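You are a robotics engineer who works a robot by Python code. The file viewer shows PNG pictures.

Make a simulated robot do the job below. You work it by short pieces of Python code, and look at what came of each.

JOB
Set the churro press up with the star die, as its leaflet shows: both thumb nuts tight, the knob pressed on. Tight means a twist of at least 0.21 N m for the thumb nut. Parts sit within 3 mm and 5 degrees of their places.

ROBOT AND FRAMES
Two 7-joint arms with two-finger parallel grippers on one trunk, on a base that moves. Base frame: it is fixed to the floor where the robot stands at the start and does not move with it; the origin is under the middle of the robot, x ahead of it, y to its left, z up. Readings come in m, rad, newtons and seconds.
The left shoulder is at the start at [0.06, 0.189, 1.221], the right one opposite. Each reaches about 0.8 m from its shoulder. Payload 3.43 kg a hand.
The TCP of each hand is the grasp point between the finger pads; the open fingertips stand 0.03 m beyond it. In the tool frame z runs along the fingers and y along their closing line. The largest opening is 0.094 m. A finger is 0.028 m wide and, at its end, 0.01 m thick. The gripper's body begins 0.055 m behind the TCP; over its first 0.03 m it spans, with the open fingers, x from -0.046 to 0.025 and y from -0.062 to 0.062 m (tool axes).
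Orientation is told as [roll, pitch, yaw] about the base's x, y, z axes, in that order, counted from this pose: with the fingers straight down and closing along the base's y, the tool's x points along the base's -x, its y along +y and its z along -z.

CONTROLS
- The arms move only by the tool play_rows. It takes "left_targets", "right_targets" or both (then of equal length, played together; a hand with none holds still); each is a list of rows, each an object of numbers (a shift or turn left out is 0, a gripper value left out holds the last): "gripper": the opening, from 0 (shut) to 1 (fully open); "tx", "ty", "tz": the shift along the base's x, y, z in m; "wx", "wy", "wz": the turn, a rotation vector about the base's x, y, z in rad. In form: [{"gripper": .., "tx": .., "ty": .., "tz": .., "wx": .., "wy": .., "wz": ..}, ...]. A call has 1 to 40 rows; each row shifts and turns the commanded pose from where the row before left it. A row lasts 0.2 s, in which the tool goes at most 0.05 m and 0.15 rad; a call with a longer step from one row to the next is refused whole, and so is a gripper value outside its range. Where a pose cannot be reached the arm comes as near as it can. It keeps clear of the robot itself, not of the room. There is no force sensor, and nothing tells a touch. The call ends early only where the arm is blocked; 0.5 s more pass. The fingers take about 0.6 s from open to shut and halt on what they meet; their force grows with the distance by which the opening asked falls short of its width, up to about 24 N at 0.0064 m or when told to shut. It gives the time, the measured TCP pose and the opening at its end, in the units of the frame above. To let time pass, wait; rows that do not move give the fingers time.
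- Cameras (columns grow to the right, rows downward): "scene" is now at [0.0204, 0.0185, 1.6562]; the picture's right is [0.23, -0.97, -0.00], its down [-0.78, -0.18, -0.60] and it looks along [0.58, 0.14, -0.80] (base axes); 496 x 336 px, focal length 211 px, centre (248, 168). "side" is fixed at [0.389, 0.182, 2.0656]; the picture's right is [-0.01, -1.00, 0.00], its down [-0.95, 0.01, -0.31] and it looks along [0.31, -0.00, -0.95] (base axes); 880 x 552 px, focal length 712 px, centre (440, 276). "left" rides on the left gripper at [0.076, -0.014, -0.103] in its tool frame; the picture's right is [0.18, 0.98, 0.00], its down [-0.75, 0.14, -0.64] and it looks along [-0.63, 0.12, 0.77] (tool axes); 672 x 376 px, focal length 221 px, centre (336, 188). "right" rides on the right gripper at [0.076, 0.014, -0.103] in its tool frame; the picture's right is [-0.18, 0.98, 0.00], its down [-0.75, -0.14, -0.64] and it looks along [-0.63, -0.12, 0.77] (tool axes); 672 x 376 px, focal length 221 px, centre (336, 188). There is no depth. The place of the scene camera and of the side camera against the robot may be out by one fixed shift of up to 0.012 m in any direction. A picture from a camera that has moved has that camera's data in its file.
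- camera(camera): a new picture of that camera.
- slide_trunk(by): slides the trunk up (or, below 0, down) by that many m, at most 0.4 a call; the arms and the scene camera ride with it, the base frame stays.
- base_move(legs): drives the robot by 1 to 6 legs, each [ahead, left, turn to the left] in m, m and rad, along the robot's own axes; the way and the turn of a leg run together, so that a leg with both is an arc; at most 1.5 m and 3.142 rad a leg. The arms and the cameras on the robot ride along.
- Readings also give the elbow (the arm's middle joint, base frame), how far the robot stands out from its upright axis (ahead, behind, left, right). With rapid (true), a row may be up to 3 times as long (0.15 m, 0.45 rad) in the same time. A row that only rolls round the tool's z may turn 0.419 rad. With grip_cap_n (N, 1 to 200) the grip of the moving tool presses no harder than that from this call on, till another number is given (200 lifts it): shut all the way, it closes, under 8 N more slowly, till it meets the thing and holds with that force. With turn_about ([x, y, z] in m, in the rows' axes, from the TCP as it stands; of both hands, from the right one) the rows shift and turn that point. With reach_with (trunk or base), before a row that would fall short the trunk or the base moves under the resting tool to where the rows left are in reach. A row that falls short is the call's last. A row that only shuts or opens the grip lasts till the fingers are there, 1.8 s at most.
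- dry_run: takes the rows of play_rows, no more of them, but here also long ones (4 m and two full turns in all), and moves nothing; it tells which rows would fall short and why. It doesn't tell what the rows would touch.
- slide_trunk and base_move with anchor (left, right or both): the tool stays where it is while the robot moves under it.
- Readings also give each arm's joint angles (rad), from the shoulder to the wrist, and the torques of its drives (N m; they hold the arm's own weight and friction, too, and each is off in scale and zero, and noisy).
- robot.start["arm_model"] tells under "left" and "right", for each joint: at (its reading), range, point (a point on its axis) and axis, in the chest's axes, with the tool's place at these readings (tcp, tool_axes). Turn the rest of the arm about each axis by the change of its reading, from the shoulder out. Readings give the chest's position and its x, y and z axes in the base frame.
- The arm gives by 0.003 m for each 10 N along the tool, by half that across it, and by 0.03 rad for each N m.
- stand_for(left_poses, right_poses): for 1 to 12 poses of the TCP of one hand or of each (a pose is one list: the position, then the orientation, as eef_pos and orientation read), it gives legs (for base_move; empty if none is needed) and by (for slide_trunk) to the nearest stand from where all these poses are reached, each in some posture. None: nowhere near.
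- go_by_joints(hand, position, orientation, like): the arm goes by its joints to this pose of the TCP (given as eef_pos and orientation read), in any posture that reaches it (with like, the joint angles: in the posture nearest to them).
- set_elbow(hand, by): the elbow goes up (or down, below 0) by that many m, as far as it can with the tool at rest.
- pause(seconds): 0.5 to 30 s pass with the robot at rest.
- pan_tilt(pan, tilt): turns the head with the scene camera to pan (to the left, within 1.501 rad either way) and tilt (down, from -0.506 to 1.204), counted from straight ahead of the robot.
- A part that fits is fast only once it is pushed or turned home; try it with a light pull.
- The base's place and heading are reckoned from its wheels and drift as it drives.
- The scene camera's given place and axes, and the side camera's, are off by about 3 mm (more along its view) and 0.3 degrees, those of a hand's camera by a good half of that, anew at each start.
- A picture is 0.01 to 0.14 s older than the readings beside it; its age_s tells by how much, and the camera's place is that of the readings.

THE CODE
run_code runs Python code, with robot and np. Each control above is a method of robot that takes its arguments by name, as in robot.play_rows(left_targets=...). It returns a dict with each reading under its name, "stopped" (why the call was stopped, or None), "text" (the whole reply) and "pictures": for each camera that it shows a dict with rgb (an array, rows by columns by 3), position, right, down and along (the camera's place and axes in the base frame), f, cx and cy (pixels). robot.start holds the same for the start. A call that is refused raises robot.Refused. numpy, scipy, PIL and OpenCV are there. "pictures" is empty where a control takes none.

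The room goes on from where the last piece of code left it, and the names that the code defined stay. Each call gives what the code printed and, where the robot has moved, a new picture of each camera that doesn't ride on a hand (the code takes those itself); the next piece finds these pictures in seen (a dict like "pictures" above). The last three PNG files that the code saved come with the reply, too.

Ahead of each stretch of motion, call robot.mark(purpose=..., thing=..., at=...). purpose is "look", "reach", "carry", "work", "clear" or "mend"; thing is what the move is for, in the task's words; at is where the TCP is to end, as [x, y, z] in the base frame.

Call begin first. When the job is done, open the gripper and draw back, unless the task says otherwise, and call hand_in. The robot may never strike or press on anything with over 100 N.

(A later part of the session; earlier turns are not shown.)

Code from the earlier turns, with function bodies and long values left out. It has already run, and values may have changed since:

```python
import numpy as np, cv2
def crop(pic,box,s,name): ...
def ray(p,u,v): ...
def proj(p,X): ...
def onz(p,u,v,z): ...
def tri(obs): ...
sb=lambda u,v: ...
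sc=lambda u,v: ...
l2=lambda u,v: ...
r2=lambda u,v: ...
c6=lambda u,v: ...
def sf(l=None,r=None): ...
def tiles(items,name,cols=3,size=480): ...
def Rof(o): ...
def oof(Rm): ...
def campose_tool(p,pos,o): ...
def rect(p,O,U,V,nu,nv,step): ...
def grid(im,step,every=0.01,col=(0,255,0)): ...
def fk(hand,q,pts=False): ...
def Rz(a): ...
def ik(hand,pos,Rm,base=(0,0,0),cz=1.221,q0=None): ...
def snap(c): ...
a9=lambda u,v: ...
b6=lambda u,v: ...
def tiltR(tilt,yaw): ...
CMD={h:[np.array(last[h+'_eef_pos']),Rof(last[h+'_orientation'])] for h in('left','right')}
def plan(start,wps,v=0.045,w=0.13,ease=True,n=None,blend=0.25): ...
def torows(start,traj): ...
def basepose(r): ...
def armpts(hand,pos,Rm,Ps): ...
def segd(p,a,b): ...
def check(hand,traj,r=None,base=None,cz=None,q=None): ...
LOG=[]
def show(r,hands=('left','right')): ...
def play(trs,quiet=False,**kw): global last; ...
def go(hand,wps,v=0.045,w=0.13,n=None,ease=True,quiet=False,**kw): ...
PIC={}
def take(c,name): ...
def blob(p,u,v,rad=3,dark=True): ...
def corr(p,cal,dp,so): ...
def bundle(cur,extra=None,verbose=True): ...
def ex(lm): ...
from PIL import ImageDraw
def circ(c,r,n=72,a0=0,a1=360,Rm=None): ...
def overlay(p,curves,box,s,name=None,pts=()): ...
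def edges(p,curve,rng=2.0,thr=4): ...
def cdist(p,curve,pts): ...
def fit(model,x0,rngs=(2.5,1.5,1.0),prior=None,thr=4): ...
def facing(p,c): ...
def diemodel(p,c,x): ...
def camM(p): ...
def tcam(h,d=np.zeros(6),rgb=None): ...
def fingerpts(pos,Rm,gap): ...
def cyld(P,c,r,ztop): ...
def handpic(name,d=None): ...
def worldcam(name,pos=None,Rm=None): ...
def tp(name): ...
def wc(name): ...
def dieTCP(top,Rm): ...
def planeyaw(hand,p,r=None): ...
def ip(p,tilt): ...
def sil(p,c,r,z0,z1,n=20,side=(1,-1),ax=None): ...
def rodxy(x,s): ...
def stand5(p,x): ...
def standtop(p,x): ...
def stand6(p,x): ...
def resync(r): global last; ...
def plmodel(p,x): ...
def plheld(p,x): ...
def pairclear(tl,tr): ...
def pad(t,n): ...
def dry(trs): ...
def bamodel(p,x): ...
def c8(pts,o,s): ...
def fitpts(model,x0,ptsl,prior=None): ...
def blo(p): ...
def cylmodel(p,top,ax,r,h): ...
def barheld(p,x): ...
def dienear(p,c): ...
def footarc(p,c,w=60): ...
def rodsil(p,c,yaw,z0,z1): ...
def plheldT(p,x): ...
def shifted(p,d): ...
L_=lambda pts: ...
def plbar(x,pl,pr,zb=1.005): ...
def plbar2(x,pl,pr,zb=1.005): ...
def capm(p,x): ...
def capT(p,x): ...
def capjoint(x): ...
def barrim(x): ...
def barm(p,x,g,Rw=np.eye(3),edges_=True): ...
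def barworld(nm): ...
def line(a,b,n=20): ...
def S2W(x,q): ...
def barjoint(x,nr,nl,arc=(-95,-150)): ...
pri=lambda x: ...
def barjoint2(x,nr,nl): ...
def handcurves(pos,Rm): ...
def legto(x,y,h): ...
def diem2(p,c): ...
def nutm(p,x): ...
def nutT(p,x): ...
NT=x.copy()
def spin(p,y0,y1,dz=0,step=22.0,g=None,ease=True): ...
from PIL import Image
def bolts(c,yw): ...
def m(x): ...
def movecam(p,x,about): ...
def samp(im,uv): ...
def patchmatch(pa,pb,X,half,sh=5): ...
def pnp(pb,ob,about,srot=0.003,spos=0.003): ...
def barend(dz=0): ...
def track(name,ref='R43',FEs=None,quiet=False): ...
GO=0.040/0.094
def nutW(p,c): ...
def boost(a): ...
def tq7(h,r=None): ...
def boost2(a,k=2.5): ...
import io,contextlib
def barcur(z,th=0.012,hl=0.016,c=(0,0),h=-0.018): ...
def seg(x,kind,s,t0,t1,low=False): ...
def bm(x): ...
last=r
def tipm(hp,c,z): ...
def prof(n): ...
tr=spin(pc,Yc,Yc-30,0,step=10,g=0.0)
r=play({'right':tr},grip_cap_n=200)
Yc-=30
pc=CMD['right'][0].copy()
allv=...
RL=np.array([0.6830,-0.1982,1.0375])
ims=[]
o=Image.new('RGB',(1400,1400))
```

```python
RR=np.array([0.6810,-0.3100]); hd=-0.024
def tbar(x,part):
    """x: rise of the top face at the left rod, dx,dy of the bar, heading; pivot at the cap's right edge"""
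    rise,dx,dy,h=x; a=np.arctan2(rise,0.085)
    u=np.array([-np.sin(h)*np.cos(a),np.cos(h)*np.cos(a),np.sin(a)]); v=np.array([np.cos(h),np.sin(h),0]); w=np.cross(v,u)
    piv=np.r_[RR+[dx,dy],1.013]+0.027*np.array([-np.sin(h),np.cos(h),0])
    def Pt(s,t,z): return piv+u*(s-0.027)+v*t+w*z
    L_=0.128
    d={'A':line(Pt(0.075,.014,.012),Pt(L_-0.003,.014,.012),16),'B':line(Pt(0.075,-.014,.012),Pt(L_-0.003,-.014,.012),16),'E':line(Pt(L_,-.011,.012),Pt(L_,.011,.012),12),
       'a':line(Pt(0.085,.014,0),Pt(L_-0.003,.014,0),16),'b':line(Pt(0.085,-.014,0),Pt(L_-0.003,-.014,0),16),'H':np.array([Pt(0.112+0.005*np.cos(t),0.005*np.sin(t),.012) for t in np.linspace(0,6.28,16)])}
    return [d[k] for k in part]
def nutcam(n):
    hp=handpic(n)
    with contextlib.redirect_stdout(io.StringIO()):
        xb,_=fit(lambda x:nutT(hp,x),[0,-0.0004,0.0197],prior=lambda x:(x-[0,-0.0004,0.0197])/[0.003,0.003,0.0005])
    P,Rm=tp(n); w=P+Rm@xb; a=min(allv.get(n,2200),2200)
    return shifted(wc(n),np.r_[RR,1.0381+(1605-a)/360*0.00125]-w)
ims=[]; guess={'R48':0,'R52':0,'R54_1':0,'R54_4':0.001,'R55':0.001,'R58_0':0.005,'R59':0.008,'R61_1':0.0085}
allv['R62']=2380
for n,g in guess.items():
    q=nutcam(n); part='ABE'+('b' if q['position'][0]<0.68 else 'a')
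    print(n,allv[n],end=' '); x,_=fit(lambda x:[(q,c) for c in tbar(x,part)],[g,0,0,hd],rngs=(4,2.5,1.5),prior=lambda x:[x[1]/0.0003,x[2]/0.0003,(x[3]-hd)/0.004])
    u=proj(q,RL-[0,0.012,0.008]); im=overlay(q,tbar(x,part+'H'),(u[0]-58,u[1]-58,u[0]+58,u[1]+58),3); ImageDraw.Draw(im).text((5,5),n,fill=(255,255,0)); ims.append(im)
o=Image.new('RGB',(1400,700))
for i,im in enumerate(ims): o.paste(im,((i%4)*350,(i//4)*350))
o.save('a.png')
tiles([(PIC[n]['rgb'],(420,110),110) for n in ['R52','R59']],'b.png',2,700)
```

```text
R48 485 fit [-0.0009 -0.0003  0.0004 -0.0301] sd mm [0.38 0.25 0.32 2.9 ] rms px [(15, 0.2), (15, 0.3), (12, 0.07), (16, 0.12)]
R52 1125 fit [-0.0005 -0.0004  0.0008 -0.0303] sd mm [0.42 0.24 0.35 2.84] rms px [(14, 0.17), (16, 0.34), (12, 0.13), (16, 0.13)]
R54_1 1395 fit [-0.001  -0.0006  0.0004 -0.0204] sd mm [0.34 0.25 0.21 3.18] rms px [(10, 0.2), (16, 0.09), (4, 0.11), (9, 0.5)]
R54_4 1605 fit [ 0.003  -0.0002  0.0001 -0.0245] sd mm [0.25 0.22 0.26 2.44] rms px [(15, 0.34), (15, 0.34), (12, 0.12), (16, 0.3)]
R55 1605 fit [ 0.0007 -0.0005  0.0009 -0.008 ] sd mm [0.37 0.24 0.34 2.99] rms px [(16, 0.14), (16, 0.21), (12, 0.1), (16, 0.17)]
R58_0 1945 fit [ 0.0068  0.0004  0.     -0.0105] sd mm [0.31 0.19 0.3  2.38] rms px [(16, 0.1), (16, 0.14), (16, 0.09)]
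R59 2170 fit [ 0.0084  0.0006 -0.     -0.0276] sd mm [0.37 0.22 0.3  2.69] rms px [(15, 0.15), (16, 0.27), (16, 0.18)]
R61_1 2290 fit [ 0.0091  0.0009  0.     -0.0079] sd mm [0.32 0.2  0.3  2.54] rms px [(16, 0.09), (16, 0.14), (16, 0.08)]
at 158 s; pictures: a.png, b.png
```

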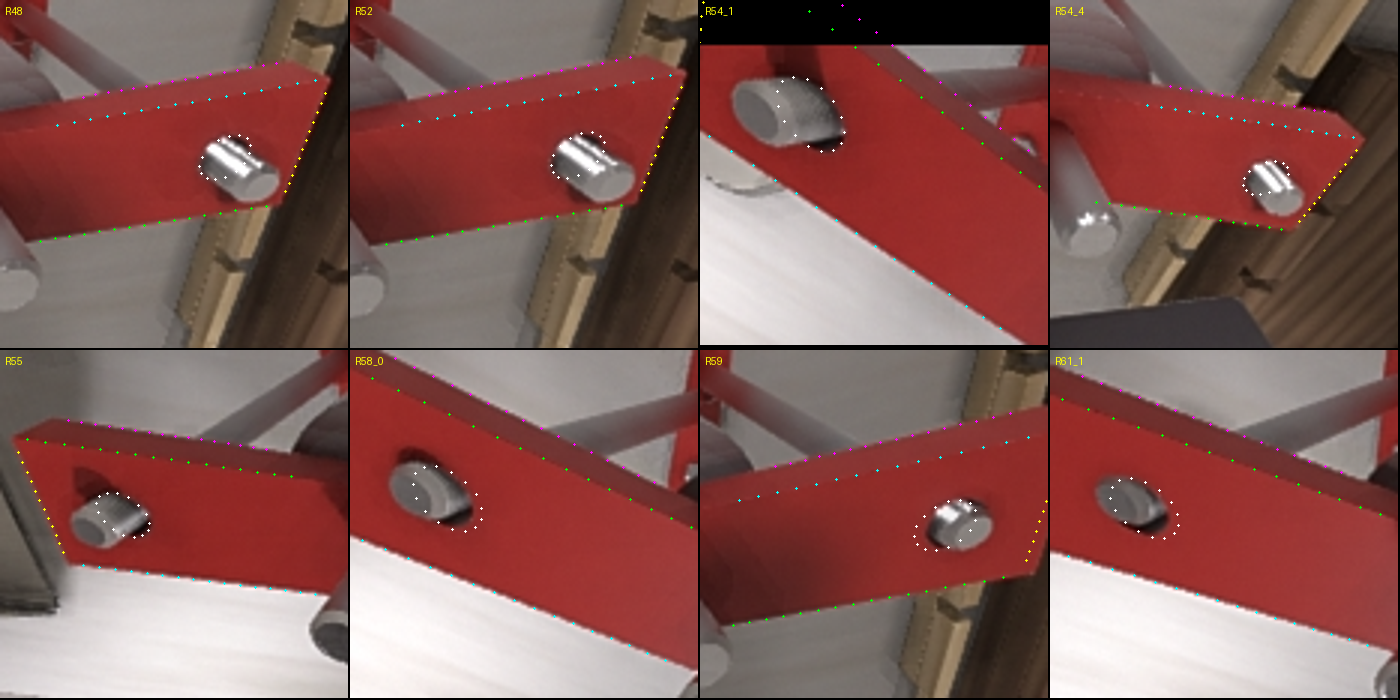

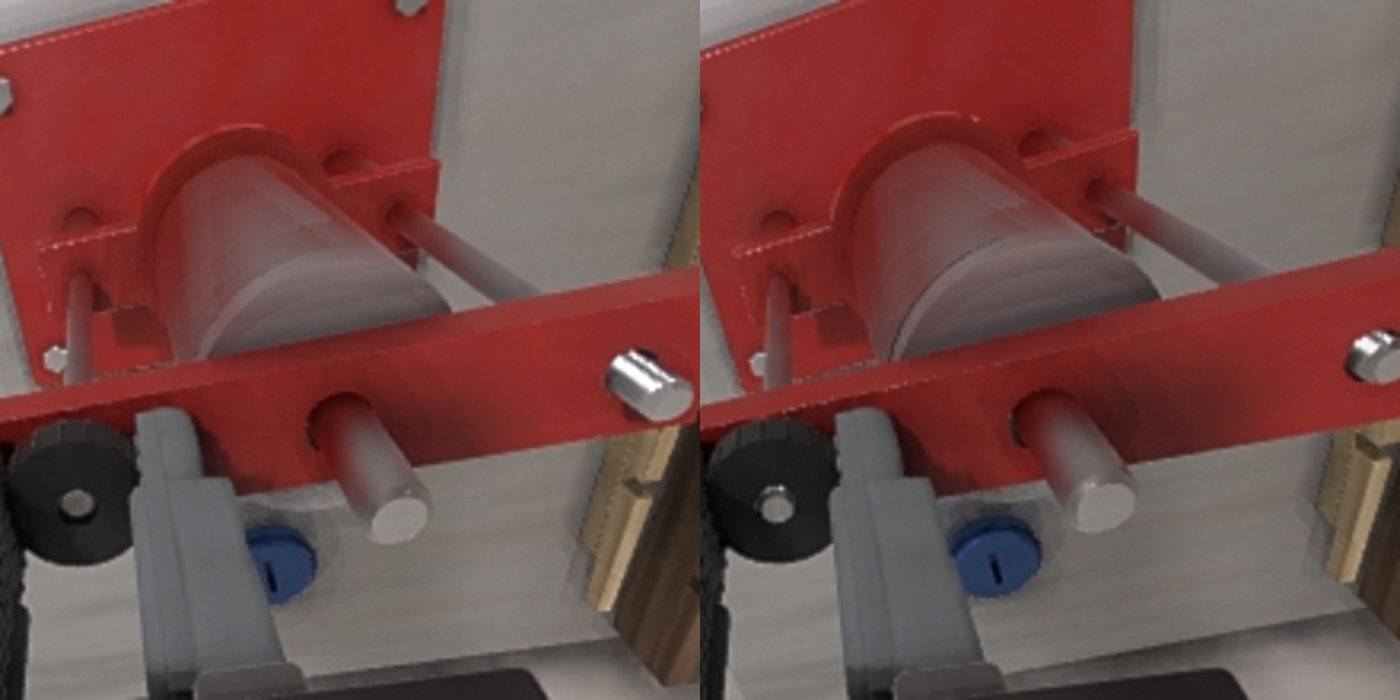

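```python
robot.mark(purpose='mend',thing='thumb nut',at=[0.681,-0.310,1.058])
tr=spin(pc,Yc,Yc+90,0.0003,step=22.5)
assert dry({'right':tr})
r=play({'right':tr}); Yc+=90; pc=CMD['right'][0].copy()
take('right','R63')
def rise(n,g,a):
    allv[n]=a; q=nutcam(n); part='ABE'+('b' if q['position'][0]<0.68 else 'a')
    x,_=fit(lambda x:[(q,c) for c in tbar(x,part)],[g,0,0,hd],rngs=(4,2.5,1.5),prior=lambda x:[x[1]/0.0003,x[2]/0.0003,(x[3]-hd)/0.004])
    u=proj(q,RL-[0,0.012,0.008]); return overlay(q,tbar(x,part+'H'),(u[0]-58,u[1]-58,u[0]+58,u[1]+58),6)
im=rise('R63',0.008,2110); o=Image.new('RGB',(1400,700)); o.paste(im,(0,0))
o.paste(Image.fromarray(boost2(PIC['R63']['rgb'])).crop((299,114,371,186)).resize((700,700),Image.BICUBIC),(700,0)); o.save('a.png')
```

```text
every row is in reach
right [0.6825, -0.3106, 1.0566] [-0.002, 0.002, -2.556] gap 0.0286 
  q [1.127, 0.424, 0.775, 2.011, -0.037, -0.07, 1.904] tq [0.82, -11.89, -5.81, -0.18, -0.15, 0.33, 0.03] elb [0.6675, -0.2981, 1.5356]
  cmd [ 0.6812 -0.3103  1.0566] [ 0.      0.     -2.5657]  diff [ 0.0013 -0.0003  0.    ] [ 0.0028 -0.0006  0.0098]
t 159.4 stopped None base [0.361, -0.0097, 0.438] chest [0.3601, -0.0116, 1.364]
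fit [ 0.0087  0.0003  0.     -0.0092] sd mm [0.33 0.2  0.3  2.61] rms px [(16, 0.17), (16, 0.17), (16, 0.15)]
at 159 s; pictures: scene, side, a.png
```

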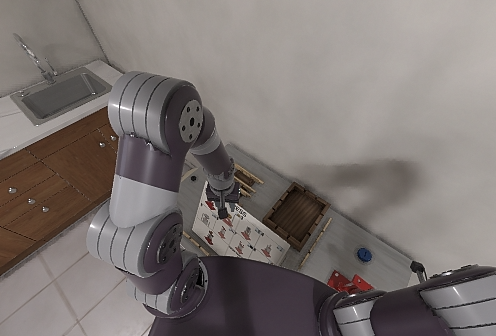

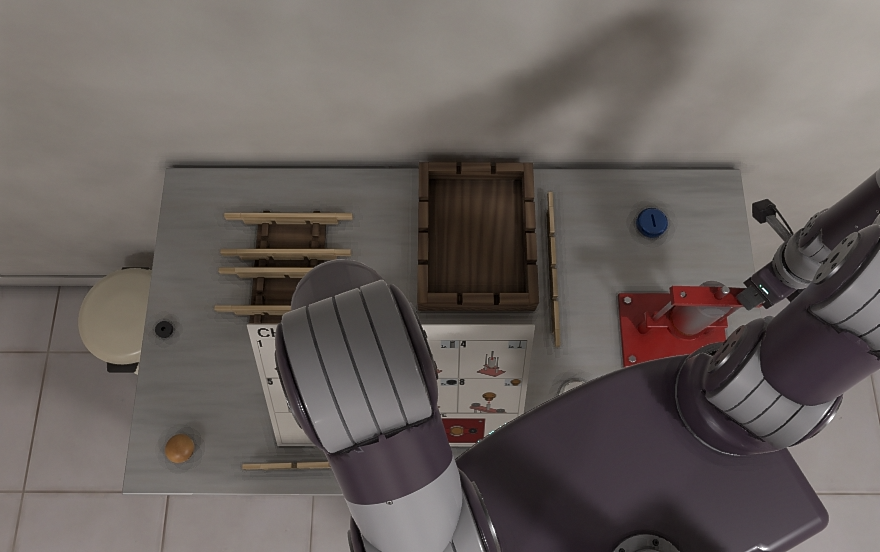

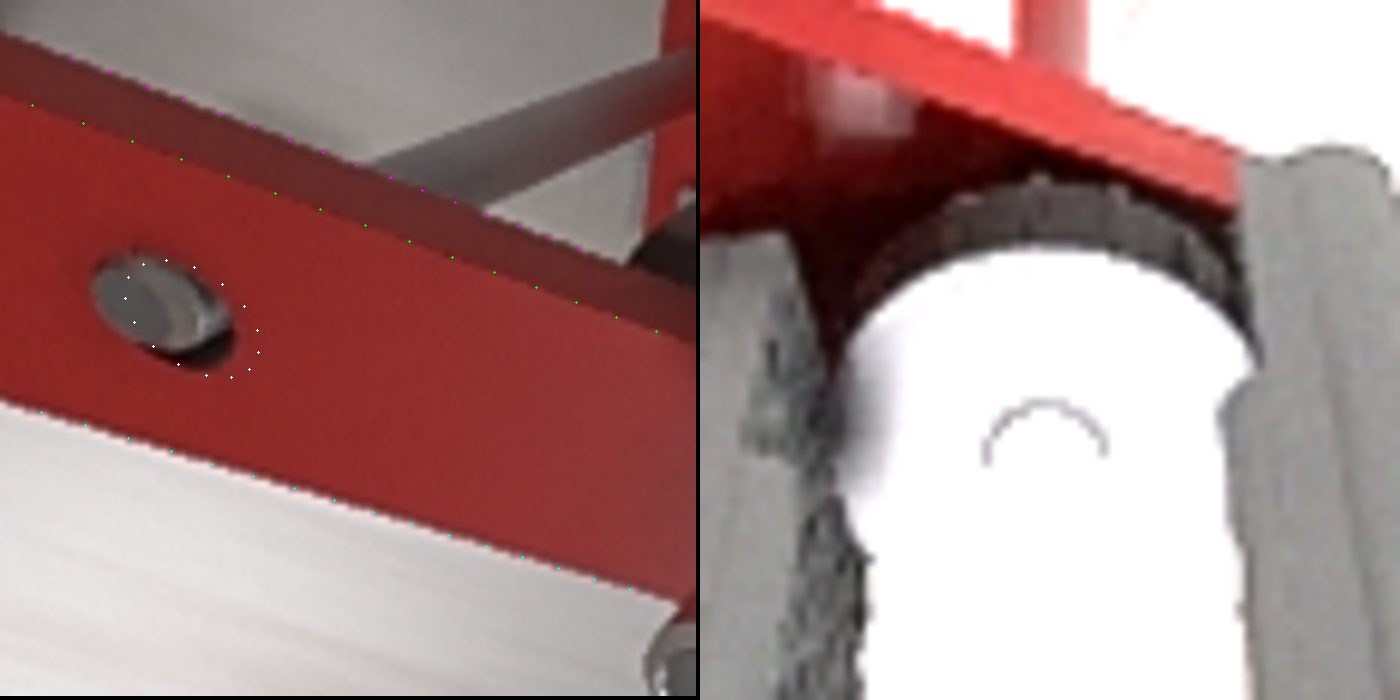

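```python
tr=spin(pc,Yc,Yc+425,0.0015,step=23.5)
assert dry({'right':tr})
r=play({'right':tr}); Yc+=425; pc=CMD['right'][0].copy()
take('right','R64')
Image.fromarray(PIC['R64']['rgb']).resize((1344,752),Image.LANCZOS).save('b.png')
for n in ['D43']: pass
take('side','D64')
tiles([(PIC[n]['rgb'],(700,298),40) for n in ['D43','D64']],'a.png',2,640)
```

```text
every row is in reach
right [0.6795, -0.3093, 1.0581] [0.002, 0.003, -1.428] gap 0.0284 
  q [1.131, 0.286, 0.935, 1.916, -2.517, -0.007, -3.032] tq [0.74, -12.42, -8.83, -2.5, 0.03, 0.44, -0.06] elb [0.6517, -0.2905, 1.5328]
  cmd [ 0.6812 -0.3103  1.0581] [ 0.      0.     -1.4313]  diff [-0.0017  0.001   0.    ] [ 0.0033 -0.0016  0.0033]
t 163.9 stopped None base [0.3609, -0.0096, 0.438] chest [0.3605, -0.011, 1.359]
at 164 s; pictures: scene, side, b.png, a.png
```

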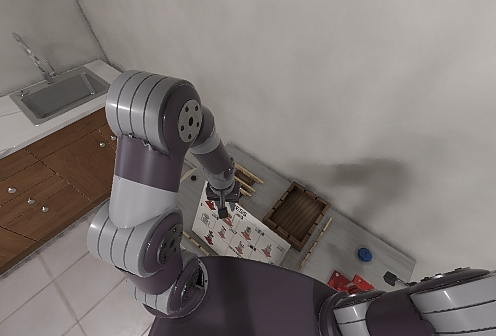

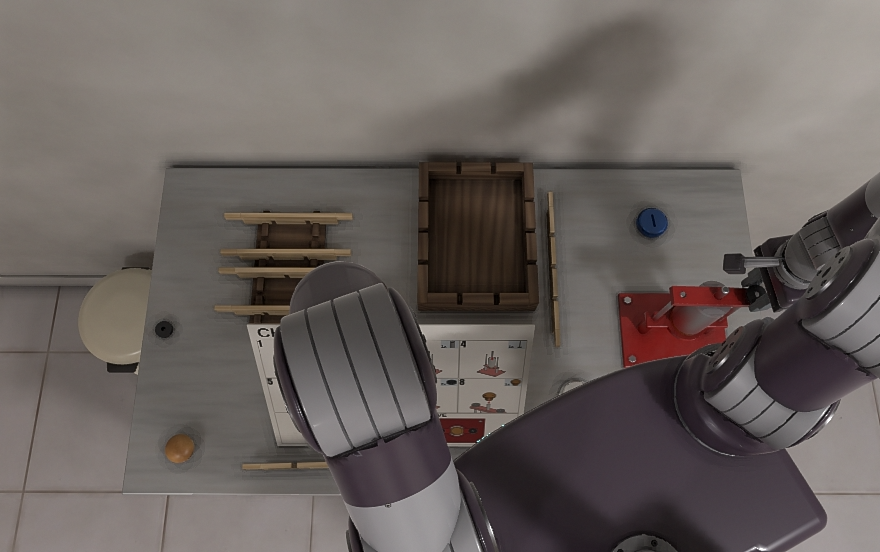

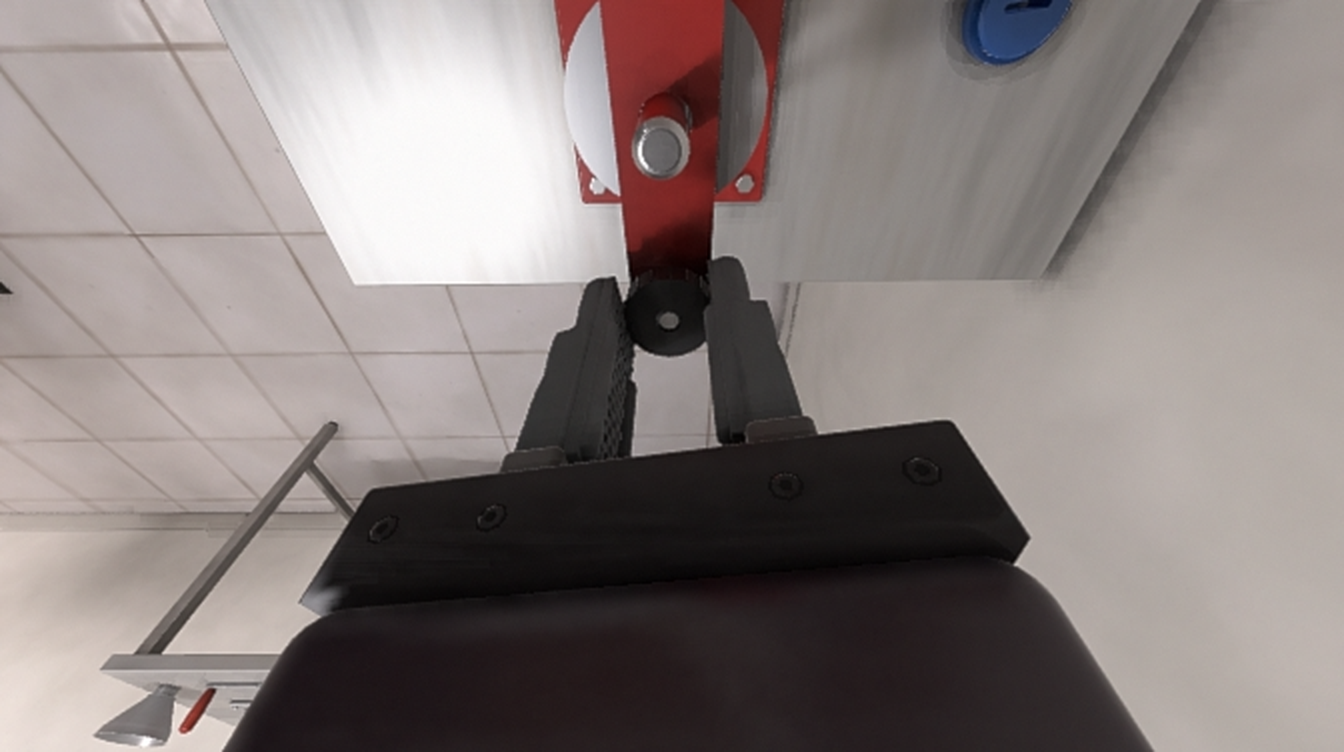

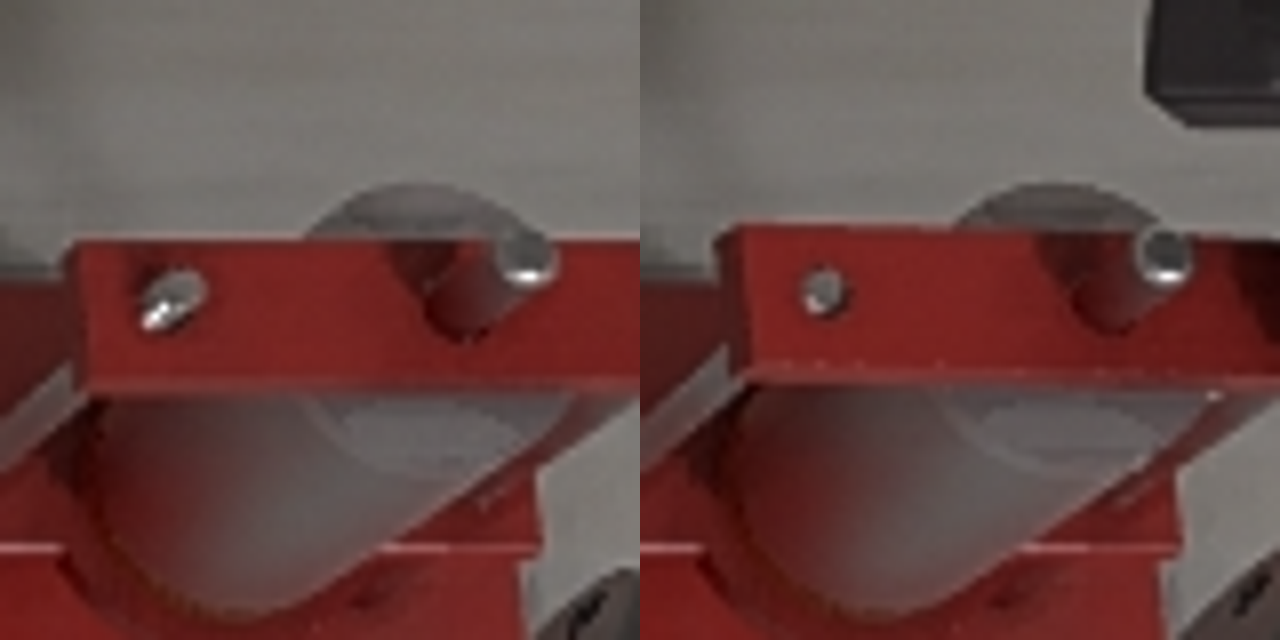

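```python
seq2={'R48':485,'R50':845,'R51':985,'R52':1125,'R53':1125,'R54_0':1305,'R54_2':1465,'R54_3':1535,'R54_4':1605,'R56_0':1765,'R57':1855,'R58_2':2125,'R59':2170,'R61_0':2230,'R62':2380,'R64':-1}
for n,a in seq2.items():
    try: t,f=prof(n); print(n,a,round(t,2),round(f,2),round(f-t,2))
    except Exception as e: print(n,e)
tiles([(boost2(PIC[n]['rgb']),(335,160),12) for n in ['R54_2','R54_3','R54_4','R56_0','R57','R64']],'a.png',3,400)
```

```text
R48 485 161.0 177.73 16.73
R50 845 161.05 177.71 16.66
R51 985 161.27 177.72 16.45
R52 1125 162.27 177.86 15.6
R53 1125 161.4 177.52 16.12
R54_0 1305 161.86 176.86 14.99
R54_2 1465 162.25 176.95 14.7
R54_3 1535 162.4 177.0 14.6
R54_4 1605 162.68 177.1 14.42
R56_0 1765 163.24 177.06 13.81
R57 1855 163.34 176.96 13.62
R58_2 2125 164.21 177.07 12.86
R59 2170 164.24 176.96 12.71
R61_0 2230 164.48 177.27 12.79
R62 2380 166.14 178.57 12.43
R64 -1 164.33 178.4 14.07
at 164 s; pictures: a.png
```

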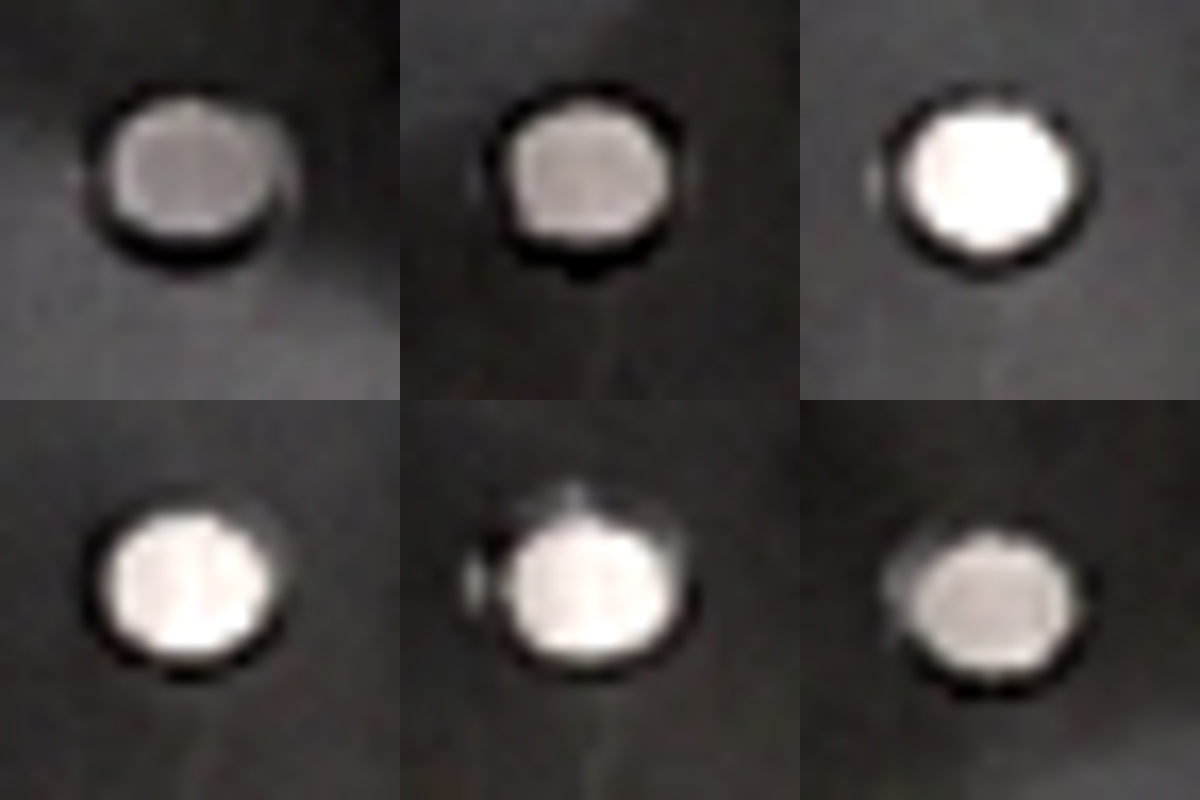

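```python
pc=np.array([0.6812,-0.3103,1.0581])
tr=[(pc,CMD['right'][1],GO)]+spin(pc,Yc,Yc-560,0,step=23.5)
assert dry({'right':tr})
r=play({'right':tr}); Yc-=560
take('right','R65'); hp=handpic('R65')
xb,_=fit(lambda x:nutT(hp,x),NT,prior=lambda x:(x-NT)/0.003)
P,Rm=tp('R65'); off=Rm@(xb-[0,-0.0004,0]); print(off)
if np.linalg.norm(off[:2])<0.0025:
    tr=[(pc,CMD['right'][1],0.0)]+spin(pc,Yc,Yc+370,0.0013,step=23.5)
    assert dry({'right':tr})
    r=play({'right':tr}); Yc+=370; pc=CMD['right'][0].copy()
    take('right','R66'); take('side','D66'); print(Yc%360,prof('R66'),np.diff(prof('R66')))
    tiles([(PIC[n]['rgb'],(700,298),40) for n in ['D43','D64','D66']],'a.png',3,480)
    Image.fromarray(PIC['R66']['rgb']).resize((1344,752),Image.LANCZOS).save('b.png')
```

```text
every row is in reach
right [0.6817, -0.3101, 1.0581] [-0.004, -0.003, 1.36] gap 0.0405 
  q [1.131, 0.293, 0.929, 1.92, 2.29, 0.005, 1.944] tq [-0.12, -10.09, -7.06, -1.14, 0.03, -0.13, -0.05] elb [0.6522, -0.286, 1.5347]
  cmd [ 0.6812 -0.3103  1.0581] [0.     0.     1.3612]  diff [0.0005 0.0002 0.    ] [ 0.0021 -0.0045 -0.0012]
t 169.8 stopped None base [0.3609, -0.0097, 0.438] chest [0.3592, -0.0107, 1.3611]
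fit [0.0001 0.0003 0.0205] sd mm [0.16 0.06 0.27] rms px [(29, 0.18), (5, 0.78), (27, 0.21)]
[-0.0006  0.0001 -0.0205]
every row is in reach
right [0.6801, -0.309, 1.0598] [-0.001, 0.0, 1.549] gap 0.0283 
  q [1.131, 0.283, 0.935, 1.922, -0.983, -0.002, -1.255] tq [0.16, -8.96, -5.71, 0.11, -0.01, 0.48, -0.08] elb [0.6519, -0.2859, 1.535]
  cmd [ 0.6812 -0.3103  1.0594] [0.     0.     1.5358]  diff [-0.0011  0.0013  0.0004] [-0.     -0.001   0.0132]
t 174.0 stopped None base [0.361, -0.0097, 0.438] chest [0.359, -0.0111, 1.3615]
87.99340022682765 (np.float64(161.58548585485855), np.float64(176.7710843373494)) [15.1856]
at 174 s; pictures: scene, side, a.png, b.png
```

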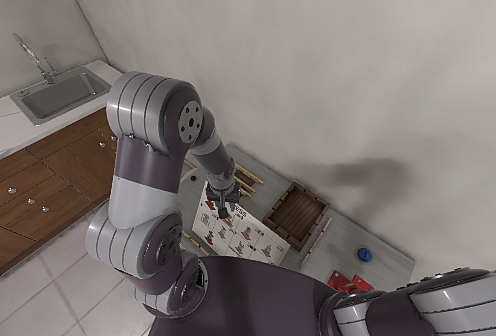

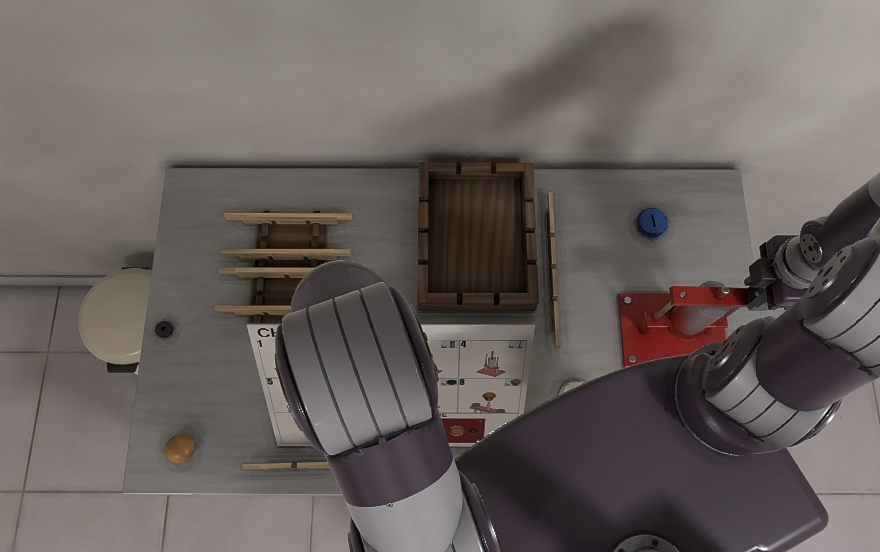

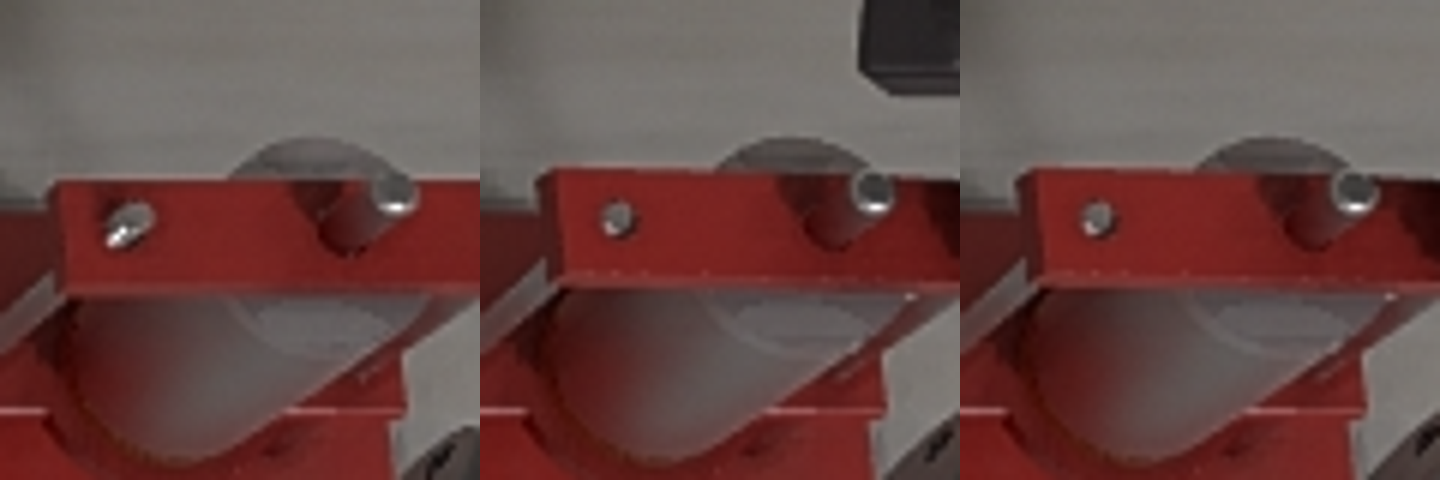

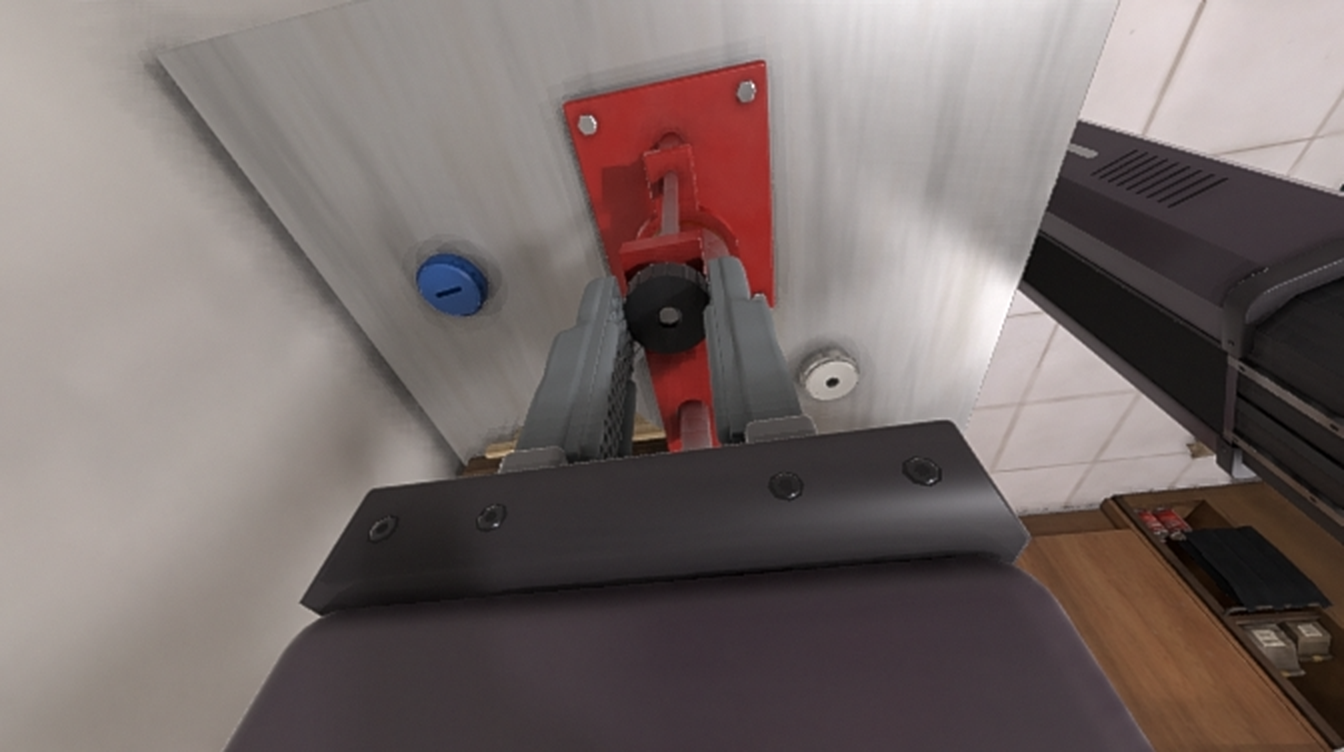

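```python
Rk=CMD['right'][1]; G16=0.016/0.094
robot.mark(purpose='mend',thing='cross bar',at=[0.683,-0.198,1.054])
tr=[(pc,Rk,GO)]+plan([pc,Rk],[([0.6812,-0.3103,1.108],Rk,GO),([0.683,-0.198,1.108],Rk,G16),([0.683,-0.198,1.072],Rk,G16)],v=0.028)
for t in tr: print(np.round(t[0],3),t[2])
if dry({'right':tr}):
    r=play({'right':tr}); take('right','R67'); p=wc('R67')
    overlay(p,[circ(RL,0.003,14),circ([0.682,-0.254,1.061],0.005,20)],(270,20,420,200),6,'a.png')
```

```text
[ 0.681 -0.31   1.059] 0.425531914893617
[ 0.681 -0.31   1.073] 0.425531914893617
[ 0.681 -0.308  1.097] 0.425531914893617
[ 0.681 -0.293  1.107] 0.1702127659574468
[ 0.682 -0.268  1.108] 0.1702127659574468
[ 0.682 -0.243  1.108] 0.1702127659574468
[ 0.683 -0.217  1.108] 0.1702127659574468
[ 0.683 -0.2    1.1  ] 0.1702127659574468
[ 0.683 -0.198  1.081] 0.1702127659574468
[ 0.683 -0.198  1.072] 0.1702127659574468
every row is in reach
right [0.6821, -0.1963, 1.0709] [0.0, 0.001, 1.541] gap 0.0166 
  q [0.653, -0.03, 1.216, 1.953, -0.75, 0.002, -1.004] tq [0.0, -7.96, -7.23, -1.0, 0.04, -0.1, -0.08] elb [0.6425, -0.188, 1.5489]
  cmd [ 0.683 -0.198  1.072] [0.     0.     1.5358]  diff [-0.0009  0.0017 -0.0011] [-0.001   0.      0.0052]
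t 176.6 stopped None base [0.3609, -0.0097, 0.438] chest [0.3585, -0.0106, 1.3615]
at 177 s; pictures: scene, side, a.png
```

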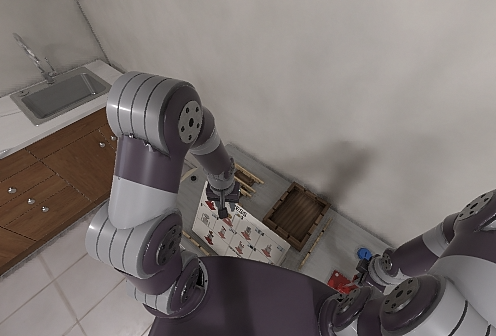

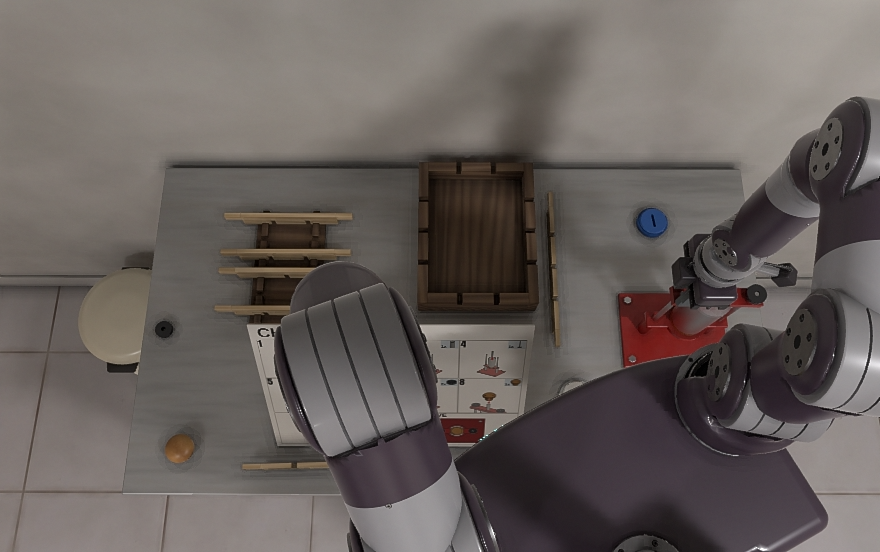

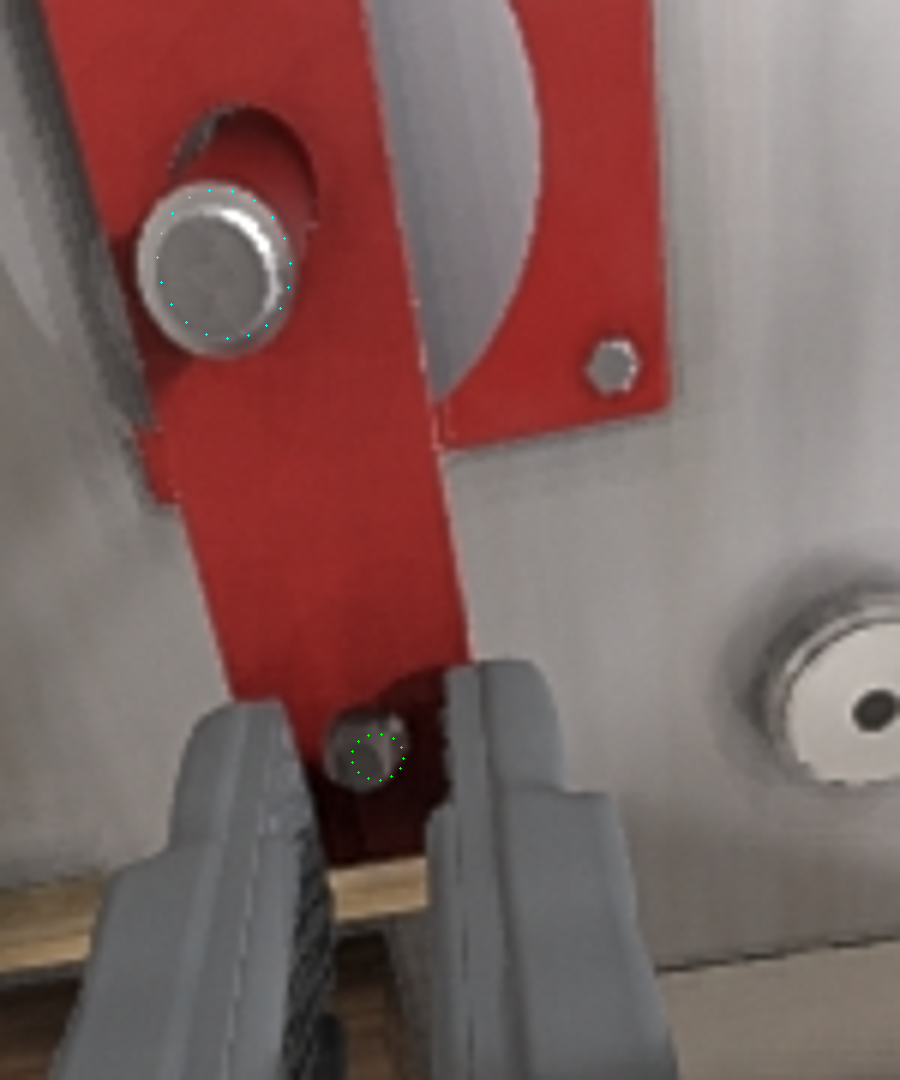

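```python
print(onz(p,270+362/6,20+762/6,1.0375), onz(p,270+215/6,20+277/6,1.061))
r=go('right',[([0.685,-0.1985,1.066],Rk),([0.685,-0.1985,1.0535],Rk)],v=0.006)
take('right','R68'); take('side','D68'); p=wc('R68')
overlay(p,[circ(RL+[0.0015,0,0],0.003,14),circ(RL+[0.0015,0,-0.013],0.005,14)],(270,20,420,200),6,'a.png')
tiles([(PIC[n]['rgb'],(740,298),40) for n in ['D66','D68']],'b.png',2,480)
```

```text
[ 0.6849 -0.198   1.0375] [ 0.6829 -0.2535  1.061 ]
right [0.6827, -0.1978, 1.0547] [0.0, 0.001, 1.541] gap 0.0166 
  q [0.654, -0.026, 1.318, 1.848, -0.752, 0.002, -1.004] tq [-0.31, -8.06, -6.77, -1.14, 0.06, 0.0, -0.08] elb [0.6451, -0.1887, 1.5309]
  cmd [ 0.685  -0.1985  1.0535] [0.     0.     1.5358]  diff [-0.0023  0.0007  0.0012] [-0.001   0.      0.0052]
t 177.9 stopped None base [0.3609, -0.0097, 0.438] chest [0.3598, -0.0108, 1.3611]
at 178 s; pictures: scene, side, a.png, b.png
```

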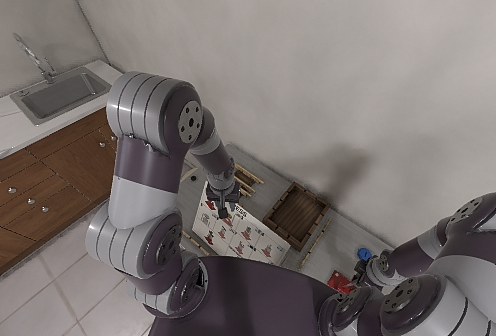

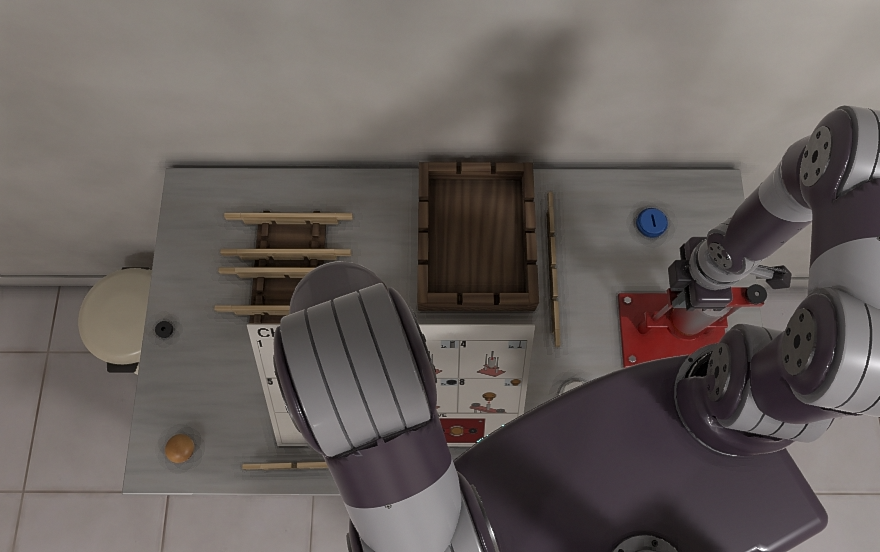

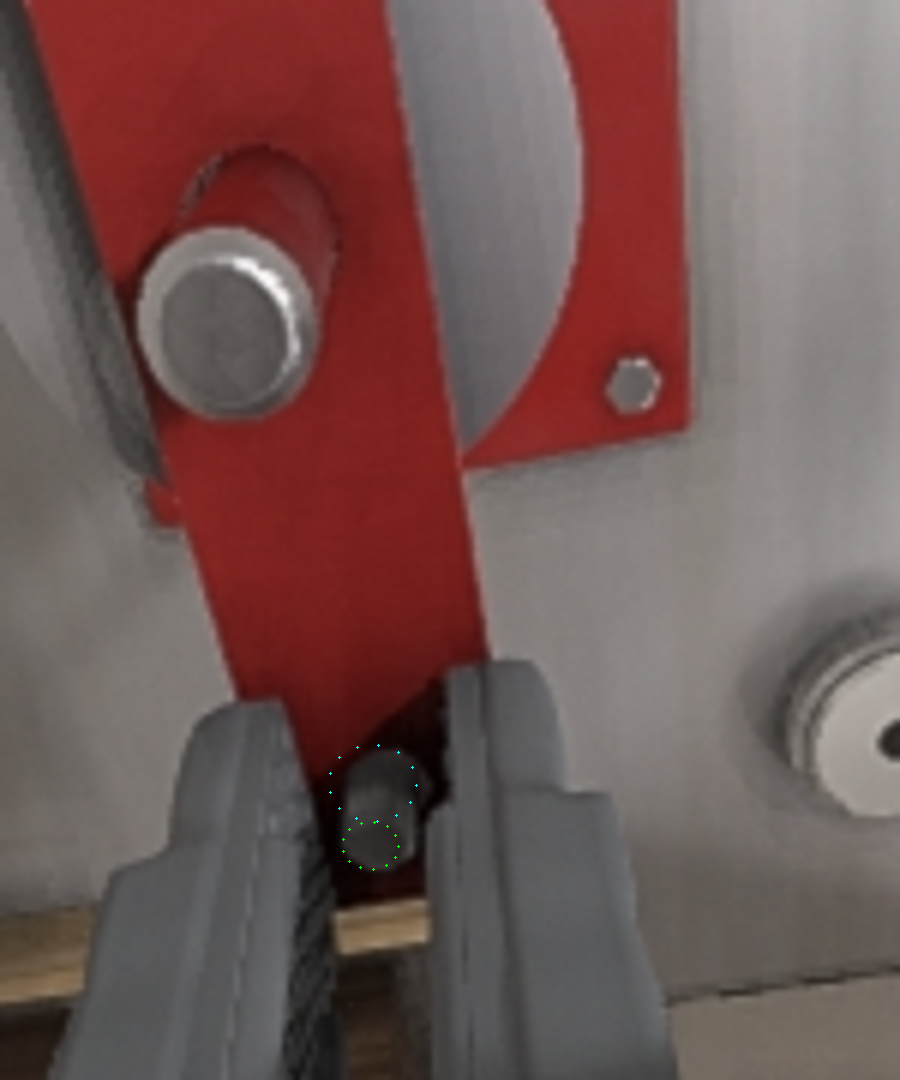

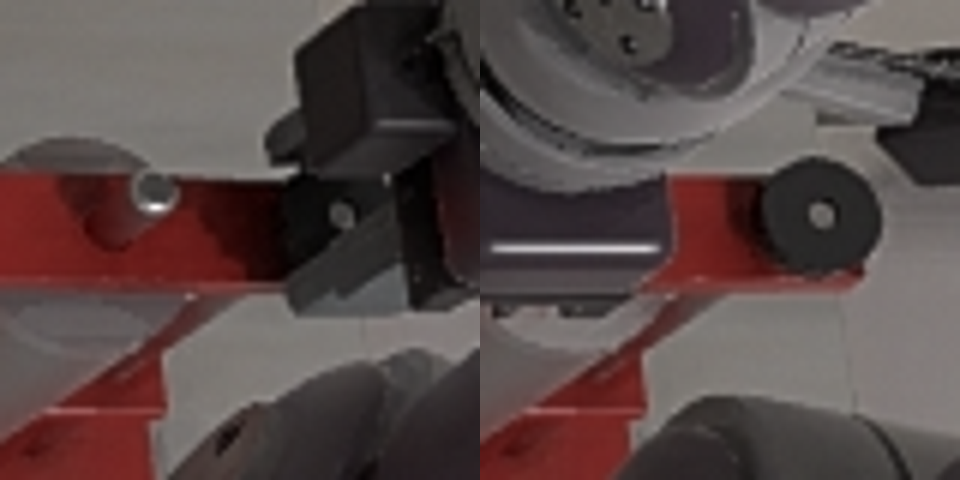

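```python
bx,by,bh=last['robot x, y, heading']
def tobase(X): return Rz(-bh)@(np.array(X)-[bx,by,0])
# collar corners of the column seen in two pictures
for a,b in [((1243/2,350/2),(306/2,488/2)),((1240/2,438/2),(203/2,490/2)),((1232/2,296/2),(352/2,478/2))]:
    X,e=tri([(wc('R54_3'),*a),(wc('R61_1'),*b)]); print(np.round(X,3),np.round(tobase(X),3),e)
q=wc('R66'); print('table edge',onz(q,1080/2,120/2,0.8005),onz(q,975/2,410/2,0.8005))
NL=np.array([0.702,0.678,0.834]); KN=np.array([0.492,0.622,0.835])
def sh(hand,b): return np.array([b[0],b[1],0])+Rz(b[2])@[0.059,0.189 if hand=='left' else -0.189,0]
def rel(hand,b,X): 
    d=np.array(X)-sh(hand,b); return round(float(np.hypot(*d[:2])),3),round(float(np.degrees(np.arctan2(d[1],d[0])-b[2])))
for b in [(0.29,0.40,np.radians(35)),(0.30,0.39,np.radians(30)),(0.31,0.38,np.radians(35)),(0.32,0.37,np.radians(30))]:
    print(b,'nutL',rel('right',b,NL),'knob',rel('left',b,KN),'leg',np.hypot(b[0]-0.465,b[1]-0.687))
for b in [(0.39,0.045,np.radians(-10)),(0.37,0.03,np.radians(0)),(0.38,0.02,np.radians(-5)),(0.37,0.0,np.radians(0)),(0.37,0.0,np.radians(-5))]:
    print(b,'rodL',rel('right',b,RL),'rodR',rel('right',b,np.r_[RR,0]),'knob',rel('left',b,[0.682,-0.254,0]))
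```

```text
[ 0.295 -0.101  0.901] [-0.098 -0.055  0.901] [[3.0, 2.2], [2.2, -1.8]]
[ 0.273 -0.021  0.916] [-0.084  0.027  0.916] [[0.0, 0.0], [0.0, -0.0]]
[ 0.297 -0.132  0.879] [-0.11  -0.084  0.879] [[4.6, 3.6], [3.3, -2.7]]
table edge [ 0.3905 -0.2642  0.8005] [0.3987 0.0298 0.8005]
(0.29, 0.4, np.float64(0.6108652381980153)) nutL (0.474, 22) knob (0.264, -28) leg 0.3361458016992032
(0.3, 0.39, np.float64(0.5235987755982988)) nutL (0.494, 29) knob (0.239, -21) leg 0.33975579465257105
(0.31, 0.38, np.float64(0.6108652381980153)) nutL (0.481, 26) knob (0.248, -23) leg 0.3439098719141398
(0.32, 0.37, np.float64(0.5235987755982988)) nutL (0.501, 32) knob (0.223, -15) leg 0.3485885827160724
(0.39, 0.045, np.float64(-0.17453292519943295)) rodL (0.272, 0) rodR (0.309, -21) knob (0.516, -57)
(0.37, 0.03, np.float64(0.0)) rodL (0.257, -9) rodR (0.294, -31) knob (0.536, -62)
(0.38, 0.02, np.float64(-0.08726646259971647)) rodL (0.262, 0) rodR (0.293, -23) knob (0.51, -59)
(0.37, 0.0, np.float64(0.0)) rodL (0.254, -2) rodR (0.28, -26) knob (0.51, -60)
(0.37, 0.0, np.float64(-0.08726646259971647)) rodL (0.271, 4) rodR (0.293, -18) knob (0.497, -57)
at 178 s; pictures: none, as the robot has not moved
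```

```python
B5=(0.29,0.405,np.radians(38)); B6=(0.375,0.0,np.radians(-3))
print(rel('right',B5,NL),rel('left',B5,KN))
def ride(X,b_from,b_to): 
    v=Rz(-b_from[2])@(np.array(X)-[b_from[0],b_from[1],0]); return np.array([b_to[0],b_to[1],0])+Rz(b_to[2])@v
Bc=(bx,by,bh)
HR5=np.array([0.675,0.640,1.15]); HL5=np.array([0.475,0.625,1.16])
yR5=165; yL5=0
HRc=ride(HR5,B5,Bc); HLc=ride(HL5,B5,Bc); dy=np.degrees(bh-B5[2]); print(HRc,HLc,CMD['left'][0],np.degrees(oof(CMD['left'][1])[2]),dy)
print('left rides to',ride(CMD['left'][0],Bc,B5))
qR=np.array([0.4,0.5,0.5,1.6,0,0.5,-1.8])
for z in (1.15,1.0,0.89,0.834):
    X=HR5 if z>1.1 else np.r_[NL[:2],z]
    qR,e,ea,Ps=ik('right',X,tiltR(0,yR5),B5,1.36,qR); print(z,np.round(qR,2),round(e,4),round(ea,3),'elbow',np.round(Ps[3],2),'wrist',np.round(Ps[5],2))
qL=np.array(last['left_joint angles'])
for z in (1.16,1.0,0.89,0.83):
    qL,e,ea,Ps=ik('left',np.r_[KN[:2],z],tiltR(0,yL5),B5,1.36,qL); print(z,np.round(qL,2),round(e,4),round(ea,3),'elbow',np.round(Ps[3],2))
print(robot.stand_for(left_poses=[[0.492,0.622,0.83,0,0,0.0]],right_poses=[[0.702,0.678,0.834,0,0,np.radians(yR5)]])['text'])
crop(PIC['D68'],(100,180,400,520),3.5,'a.png')
```

```text
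(0.459, 19) (0.274, -31)
[0.7887 0.1334 1.15  ] [0.5904 0.1634 1.16  ] [0.5764 0.2711 1.1799] 32.48670698391767 -12.904448573269946
left rides to [0.4373 0.7268 1.1799]
1.15 [-0.34  0.52  0.46  1.56  0.    0.61 -1.88] 0.0 0.0 elbow [0.58 0.49 1.56] wrist [0.68 0.64 1.36]
1.0 [-0.33  1.04  0.42  1.18  0.    0.5  -1.88] 0.0 0.0 elbow [0.61 0.54 1.43] wrist [0.7  0.68 1.21]
0.89 [-0.33  1.42  0.34  0.91  0.    0.47 -1.88] 0.0 0.0 elbow [0.62 0.55 1.32] wrist [0.7  0.68 1.1 ]
0.834 [-0.33  1.68  0.24  0.71  0.    0.52 -1.88] 0.0 0.0 elbow [0.61 0.54 1.26] wrist [0.7  0.68 1.04]
1.16 [-0.55  0.25  0.43  2.18  0.    0.28 -0.12] 0.0 0.0 elbow [0.39 0.61 1.62]
1.0 [-0.55  0.73  0.63  1.89 -0.   -0.11 -0.11] 0.0 0.0 elbow [0.49 0.62 1.48]
0.89 [-0.55  1.12  0.64  1.58 -0.   -0.2  -0.11] 0.0 0.0 elbow [0.51 0.62 1.37]
0.83 [-0.55  1.34  0.6   1.39 -0.   -0.19 -0.11] 0.0 0.0 elbow [0.51 0.62 1.31]
legs: [[0.15, 0.45, 0.0], [0.0, 0.0, 0.262]]
by: -0.1
at 178 s; pictures: scene, side, a.png
```

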